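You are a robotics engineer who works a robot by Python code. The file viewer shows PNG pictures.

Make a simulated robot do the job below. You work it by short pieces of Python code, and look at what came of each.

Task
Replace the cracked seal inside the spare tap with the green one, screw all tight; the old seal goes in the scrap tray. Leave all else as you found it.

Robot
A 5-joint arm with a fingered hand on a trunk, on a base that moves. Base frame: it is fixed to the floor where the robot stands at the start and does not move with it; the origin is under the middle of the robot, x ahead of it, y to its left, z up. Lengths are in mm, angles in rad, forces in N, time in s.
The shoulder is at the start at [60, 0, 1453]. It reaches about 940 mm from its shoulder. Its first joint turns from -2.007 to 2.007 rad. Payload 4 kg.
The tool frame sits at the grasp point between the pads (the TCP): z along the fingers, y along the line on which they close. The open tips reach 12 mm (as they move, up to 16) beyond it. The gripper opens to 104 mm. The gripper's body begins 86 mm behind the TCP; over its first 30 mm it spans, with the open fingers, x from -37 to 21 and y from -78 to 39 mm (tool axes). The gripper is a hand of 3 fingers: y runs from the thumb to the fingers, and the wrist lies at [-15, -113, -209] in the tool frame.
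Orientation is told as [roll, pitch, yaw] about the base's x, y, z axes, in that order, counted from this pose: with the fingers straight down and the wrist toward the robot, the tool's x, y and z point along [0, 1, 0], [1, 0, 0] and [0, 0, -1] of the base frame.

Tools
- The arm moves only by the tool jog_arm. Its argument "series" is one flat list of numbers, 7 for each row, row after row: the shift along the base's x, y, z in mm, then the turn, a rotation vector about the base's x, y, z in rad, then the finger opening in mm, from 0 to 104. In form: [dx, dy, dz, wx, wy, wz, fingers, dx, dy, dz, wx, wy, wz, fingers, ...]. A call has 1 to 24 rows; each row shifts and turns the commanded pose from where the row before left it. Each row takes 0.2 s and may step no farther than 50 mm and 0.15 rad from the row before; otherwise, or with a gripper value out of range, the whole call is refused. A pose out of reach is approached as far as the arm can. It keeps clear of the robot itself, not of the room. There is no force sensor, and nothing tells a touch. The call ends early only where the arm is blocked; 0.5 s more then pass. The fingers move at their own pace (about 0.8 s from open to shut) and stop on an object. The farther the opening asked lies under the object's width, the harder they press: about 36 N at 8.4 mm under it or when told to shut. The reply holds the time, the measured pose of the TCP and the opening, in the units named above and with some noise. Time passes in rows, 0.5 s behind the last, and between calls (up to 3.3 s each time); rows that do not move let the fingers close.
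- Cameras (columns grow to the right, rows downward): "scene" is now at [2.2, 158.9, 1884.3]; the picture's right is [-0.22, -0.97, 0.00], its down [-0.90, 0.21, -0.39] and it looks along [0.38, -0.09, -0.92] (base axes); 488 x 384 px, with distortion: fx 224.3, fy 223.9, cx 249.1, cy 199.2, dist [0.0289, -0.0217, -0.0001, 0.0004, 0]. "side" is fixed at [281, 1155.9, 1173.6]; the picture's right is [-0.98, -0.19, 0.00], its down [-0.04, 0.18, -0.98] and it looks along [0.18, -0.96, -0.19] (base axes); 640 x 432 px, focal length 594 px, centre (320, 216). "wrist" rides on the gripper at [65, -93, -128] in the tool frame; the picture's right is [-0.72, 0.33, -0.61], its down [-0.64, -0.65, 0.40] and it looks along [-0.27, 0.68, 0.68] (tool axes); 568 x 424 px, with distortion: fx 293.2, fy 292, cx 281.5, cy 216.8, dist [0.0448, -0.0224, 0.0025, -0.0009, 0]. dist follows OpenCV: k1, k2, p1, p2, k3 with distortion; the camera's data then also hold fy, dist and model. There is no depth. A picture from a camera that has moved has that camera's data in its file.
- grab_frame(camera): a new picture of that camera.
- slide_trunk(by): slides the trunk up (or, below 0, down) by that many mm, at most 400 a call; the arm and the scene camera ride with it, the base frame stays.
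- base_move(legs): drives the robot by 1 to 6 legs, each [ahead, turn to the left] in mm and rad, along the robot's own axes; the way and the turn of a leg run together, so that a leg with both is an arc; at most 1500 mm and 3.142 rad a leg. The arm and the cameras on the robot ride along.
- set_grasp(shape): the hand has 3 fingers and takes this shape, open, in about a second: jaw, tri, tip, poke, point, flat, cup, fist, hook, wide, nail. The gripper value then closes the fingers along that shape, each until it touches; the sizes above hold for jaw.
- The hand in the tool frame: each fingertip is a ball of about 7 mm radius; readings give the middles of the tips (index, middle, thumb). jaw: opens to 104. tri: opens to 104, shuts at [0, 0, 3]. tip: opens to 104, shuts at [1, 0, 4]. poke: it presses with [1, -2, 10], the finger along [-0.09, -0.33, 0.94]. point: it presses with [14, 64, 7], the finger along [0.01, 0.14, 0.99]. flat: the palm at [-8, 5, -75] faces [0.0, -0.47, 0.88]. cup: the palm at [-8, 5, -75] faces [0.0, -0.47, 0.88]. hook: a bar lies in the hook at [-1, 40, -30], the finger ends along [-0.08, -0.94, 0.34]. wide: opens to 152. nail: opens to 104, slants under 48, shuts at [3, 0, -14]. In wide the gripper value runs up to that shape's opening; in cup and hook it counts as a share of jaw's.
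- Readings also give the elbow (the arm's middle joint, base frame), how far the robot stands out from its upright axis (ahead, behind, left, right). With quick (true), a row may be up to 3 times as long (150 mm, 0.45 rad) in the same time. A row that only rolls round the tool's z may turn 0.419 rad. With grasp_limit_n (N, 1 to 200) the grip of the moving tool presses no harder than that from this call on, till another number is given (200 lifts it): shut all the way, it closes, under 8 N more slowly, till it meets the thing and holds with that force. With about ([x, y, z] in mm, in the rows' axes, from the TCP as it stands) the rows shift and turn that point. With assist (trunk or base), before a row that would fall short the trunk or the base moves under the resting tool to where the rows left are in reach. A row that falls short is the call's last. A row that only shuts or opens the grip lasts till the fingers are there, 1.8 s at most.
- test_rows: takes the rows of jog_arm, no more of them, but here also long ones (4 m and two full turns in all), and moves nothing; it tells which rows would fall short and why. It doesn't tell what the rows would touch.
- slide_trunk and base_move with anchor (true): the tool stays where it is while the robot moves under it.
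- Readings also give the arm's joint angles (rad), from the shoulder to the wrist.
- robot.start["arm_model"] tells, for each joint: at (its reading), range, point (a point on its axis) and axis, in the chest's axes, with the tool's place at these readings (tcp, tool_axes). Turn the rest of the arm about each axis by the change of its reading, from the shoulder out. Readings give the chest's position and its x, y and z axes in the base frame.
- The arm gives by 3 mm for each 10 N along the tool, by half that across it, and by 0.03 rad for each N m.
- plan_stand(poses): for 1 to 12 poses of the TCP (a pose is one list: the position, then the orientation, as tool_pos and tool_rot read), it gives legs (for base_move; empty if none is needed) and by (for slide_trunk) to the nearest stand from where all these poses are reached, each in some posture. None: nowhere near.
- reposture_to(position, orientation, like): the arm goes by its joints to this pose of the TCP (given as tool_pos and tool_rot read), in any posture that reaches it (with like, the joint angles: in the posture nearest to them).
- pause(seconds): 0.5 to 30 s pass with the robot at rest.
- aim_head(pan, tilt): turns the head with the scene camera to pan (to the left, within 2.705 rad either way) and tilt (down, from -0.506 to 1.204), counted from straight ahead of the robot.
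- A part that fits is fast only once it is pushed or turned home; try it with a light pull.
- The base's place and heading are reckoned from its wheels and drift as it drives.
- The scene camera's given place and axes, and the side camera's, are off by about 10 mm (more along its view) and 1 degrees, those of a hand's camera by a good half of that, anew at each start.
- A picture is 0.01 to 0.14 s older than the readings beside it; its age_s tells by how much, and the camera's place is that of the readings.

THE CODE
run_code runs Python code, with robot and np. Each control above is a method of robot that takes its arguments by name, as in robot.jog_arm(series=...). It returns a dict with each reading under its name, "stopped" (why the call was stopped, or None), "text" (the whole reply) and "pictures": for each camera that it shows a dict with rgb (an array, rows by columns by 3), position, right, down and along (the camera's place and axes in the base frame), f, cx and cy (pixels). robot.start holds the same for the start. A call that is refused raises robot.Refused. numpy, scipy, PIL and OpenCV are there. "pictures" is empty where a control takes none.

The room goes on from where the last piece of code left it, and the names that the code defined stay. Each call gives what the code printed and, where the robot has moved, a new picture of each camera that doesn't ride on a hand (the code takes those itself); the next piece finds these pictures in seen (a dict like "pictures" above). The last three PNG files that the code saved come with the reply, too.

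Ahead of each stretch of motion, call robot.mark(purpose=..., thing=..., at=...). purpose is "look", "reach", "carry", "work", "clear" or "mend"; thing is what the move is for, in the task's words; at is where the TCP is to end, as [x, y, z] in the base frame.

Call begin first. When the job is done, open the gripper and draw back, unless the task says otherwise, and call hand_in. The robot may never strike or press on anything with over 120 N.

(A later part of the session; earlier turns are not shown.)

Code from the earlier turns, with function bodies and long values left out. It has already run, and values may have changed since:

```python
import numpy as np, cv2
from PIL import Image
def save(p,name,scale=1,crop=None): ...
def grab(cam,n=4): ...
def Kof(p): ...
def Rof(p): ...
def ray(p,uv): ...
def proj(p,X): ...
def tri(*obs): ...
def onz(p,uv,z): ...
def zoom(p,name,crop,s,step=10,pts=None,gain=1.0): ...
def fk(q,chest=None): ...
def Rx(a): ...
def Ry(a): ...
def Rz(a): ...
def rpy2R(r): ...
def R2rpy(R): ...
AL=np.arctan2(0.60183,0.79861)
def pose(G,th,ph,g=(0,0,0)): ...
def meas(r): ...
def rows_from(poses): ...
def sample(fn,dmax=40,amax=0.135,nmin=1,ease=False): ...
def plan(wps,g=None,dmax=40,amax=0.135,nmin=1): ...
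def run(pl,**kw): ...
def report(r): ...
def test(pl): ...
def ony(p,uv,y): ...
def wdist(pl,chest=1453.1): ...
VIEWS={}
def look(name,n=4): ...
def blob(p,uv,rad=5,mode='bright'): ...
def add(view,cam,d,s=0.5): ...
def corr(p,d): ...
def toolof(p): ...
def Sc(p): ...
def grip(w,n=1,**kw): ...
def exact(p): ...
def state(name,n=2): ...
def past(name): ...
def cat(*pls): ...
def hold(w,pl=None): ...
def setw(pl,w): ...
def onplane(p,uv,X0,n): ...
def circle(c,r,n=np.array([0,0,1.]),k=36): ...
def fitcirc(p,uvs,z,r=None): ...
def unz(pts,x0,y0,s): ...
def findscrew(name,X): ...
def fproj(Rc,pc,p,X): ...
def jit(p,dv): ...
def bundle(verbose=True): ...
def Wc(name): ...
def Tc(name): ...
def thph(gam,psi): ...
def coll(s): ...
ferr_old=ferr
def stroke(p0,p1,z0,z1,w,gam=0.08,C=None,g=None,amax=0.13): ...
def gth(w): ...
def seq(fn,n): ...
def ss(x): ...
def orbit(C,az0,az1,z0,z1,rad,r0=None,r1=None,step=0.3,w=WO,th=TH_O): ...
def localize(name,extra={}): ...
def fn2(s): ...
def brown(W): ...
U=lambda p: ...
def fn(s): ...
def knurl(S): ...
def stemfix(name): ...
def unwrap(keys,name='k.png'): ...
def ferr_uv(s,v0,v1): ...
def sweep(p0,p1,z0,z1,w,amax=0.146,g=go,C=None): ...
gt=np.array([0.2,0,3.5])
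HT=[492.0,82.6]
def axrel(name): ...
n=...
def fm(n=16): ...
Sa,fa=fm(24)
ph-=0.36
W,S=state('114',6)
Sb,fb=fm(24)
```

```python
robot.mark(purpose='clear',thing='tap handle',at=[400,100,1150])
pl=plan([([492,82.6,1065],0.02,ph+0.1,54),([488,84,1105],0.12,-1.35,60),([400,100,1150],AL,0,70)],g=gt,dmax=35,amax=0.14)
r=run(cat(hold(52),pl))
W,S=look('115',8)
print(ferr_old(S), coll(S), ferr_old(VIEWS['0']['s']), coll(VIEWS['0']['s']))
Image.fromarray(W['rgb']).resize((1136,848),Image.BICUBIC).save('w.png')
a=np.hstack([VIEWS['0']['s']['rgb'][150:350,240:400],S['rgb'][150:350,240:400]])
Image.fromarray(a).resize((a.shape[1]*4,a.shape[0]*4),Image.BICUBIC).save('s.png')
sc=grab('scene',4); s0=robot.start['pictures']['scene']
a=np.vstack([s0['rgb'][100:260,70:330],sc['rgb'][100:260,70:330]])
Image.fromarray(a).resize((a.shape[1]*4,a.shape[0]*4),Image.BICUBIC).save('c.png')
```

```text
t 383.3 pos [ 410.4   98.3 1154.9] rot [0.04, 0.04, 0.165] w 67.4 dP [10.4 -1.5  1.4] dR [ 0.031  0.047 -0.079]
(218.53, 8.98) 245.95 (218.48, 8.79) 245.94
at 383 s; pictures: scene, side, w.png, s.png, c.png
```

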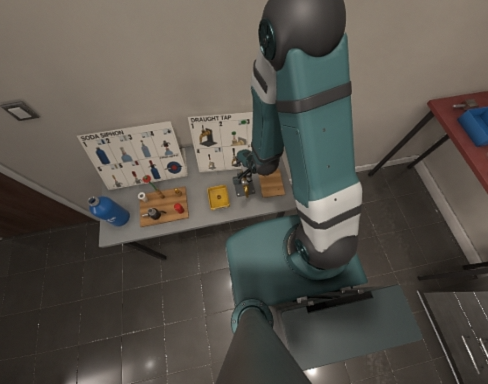

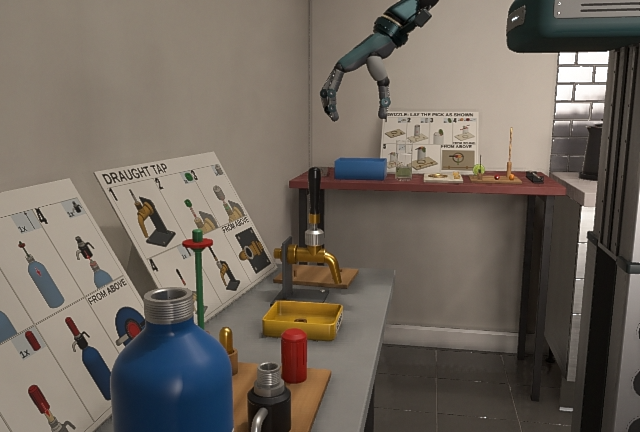

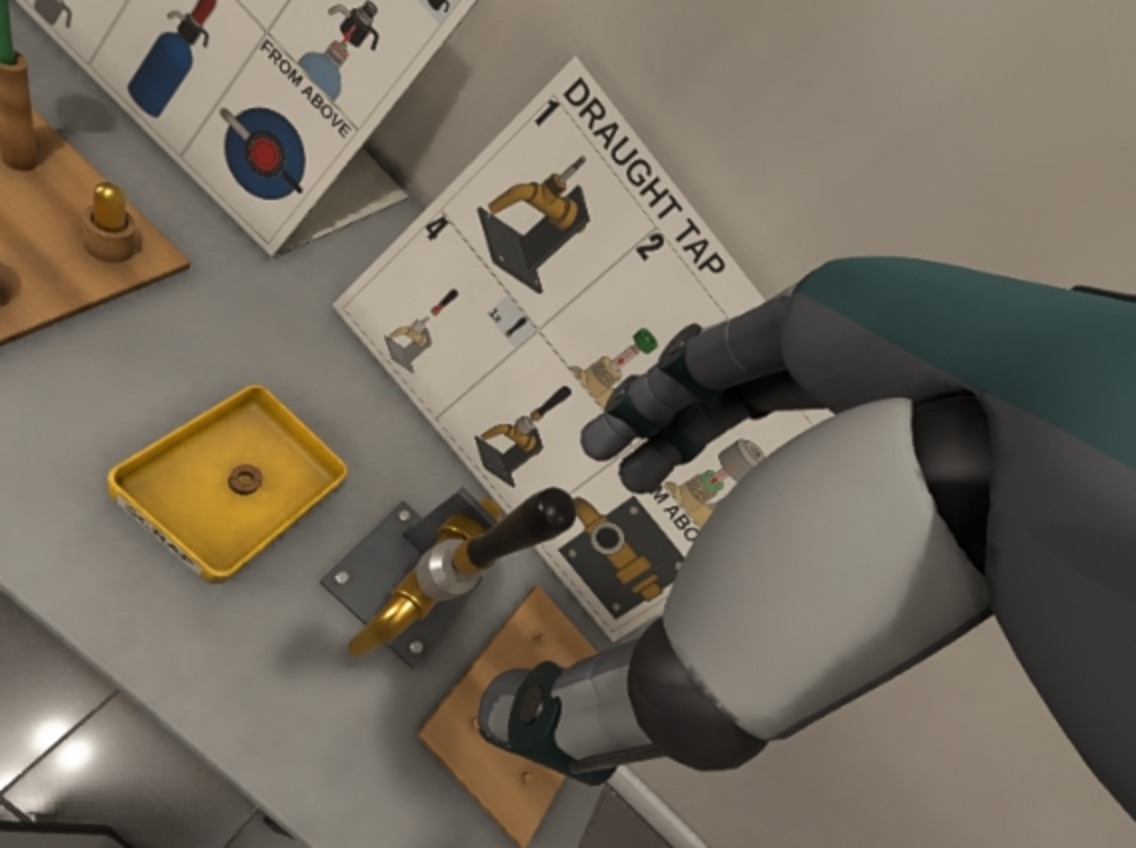

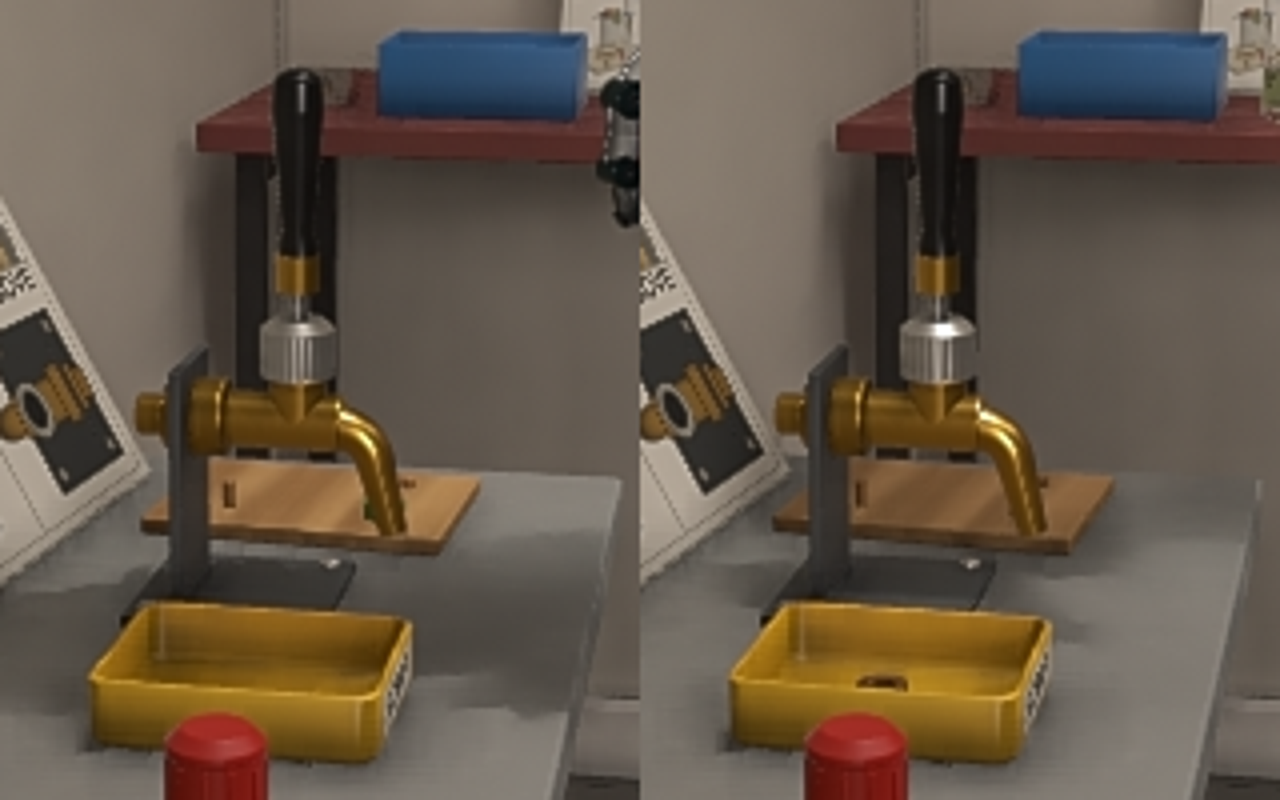

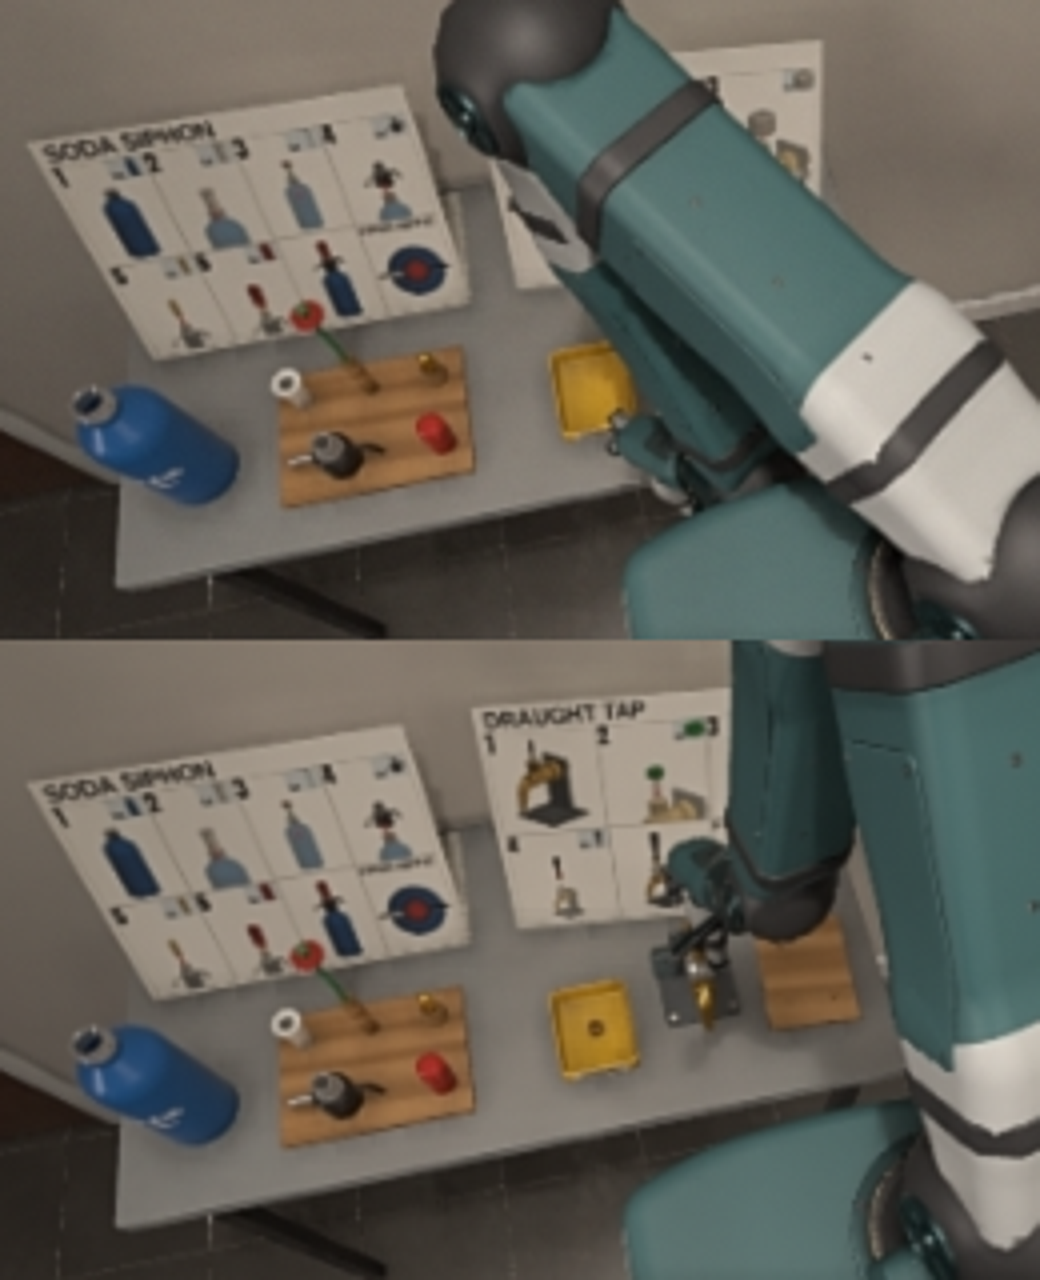

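Request:
hand_in()

```text
Handed in.
```

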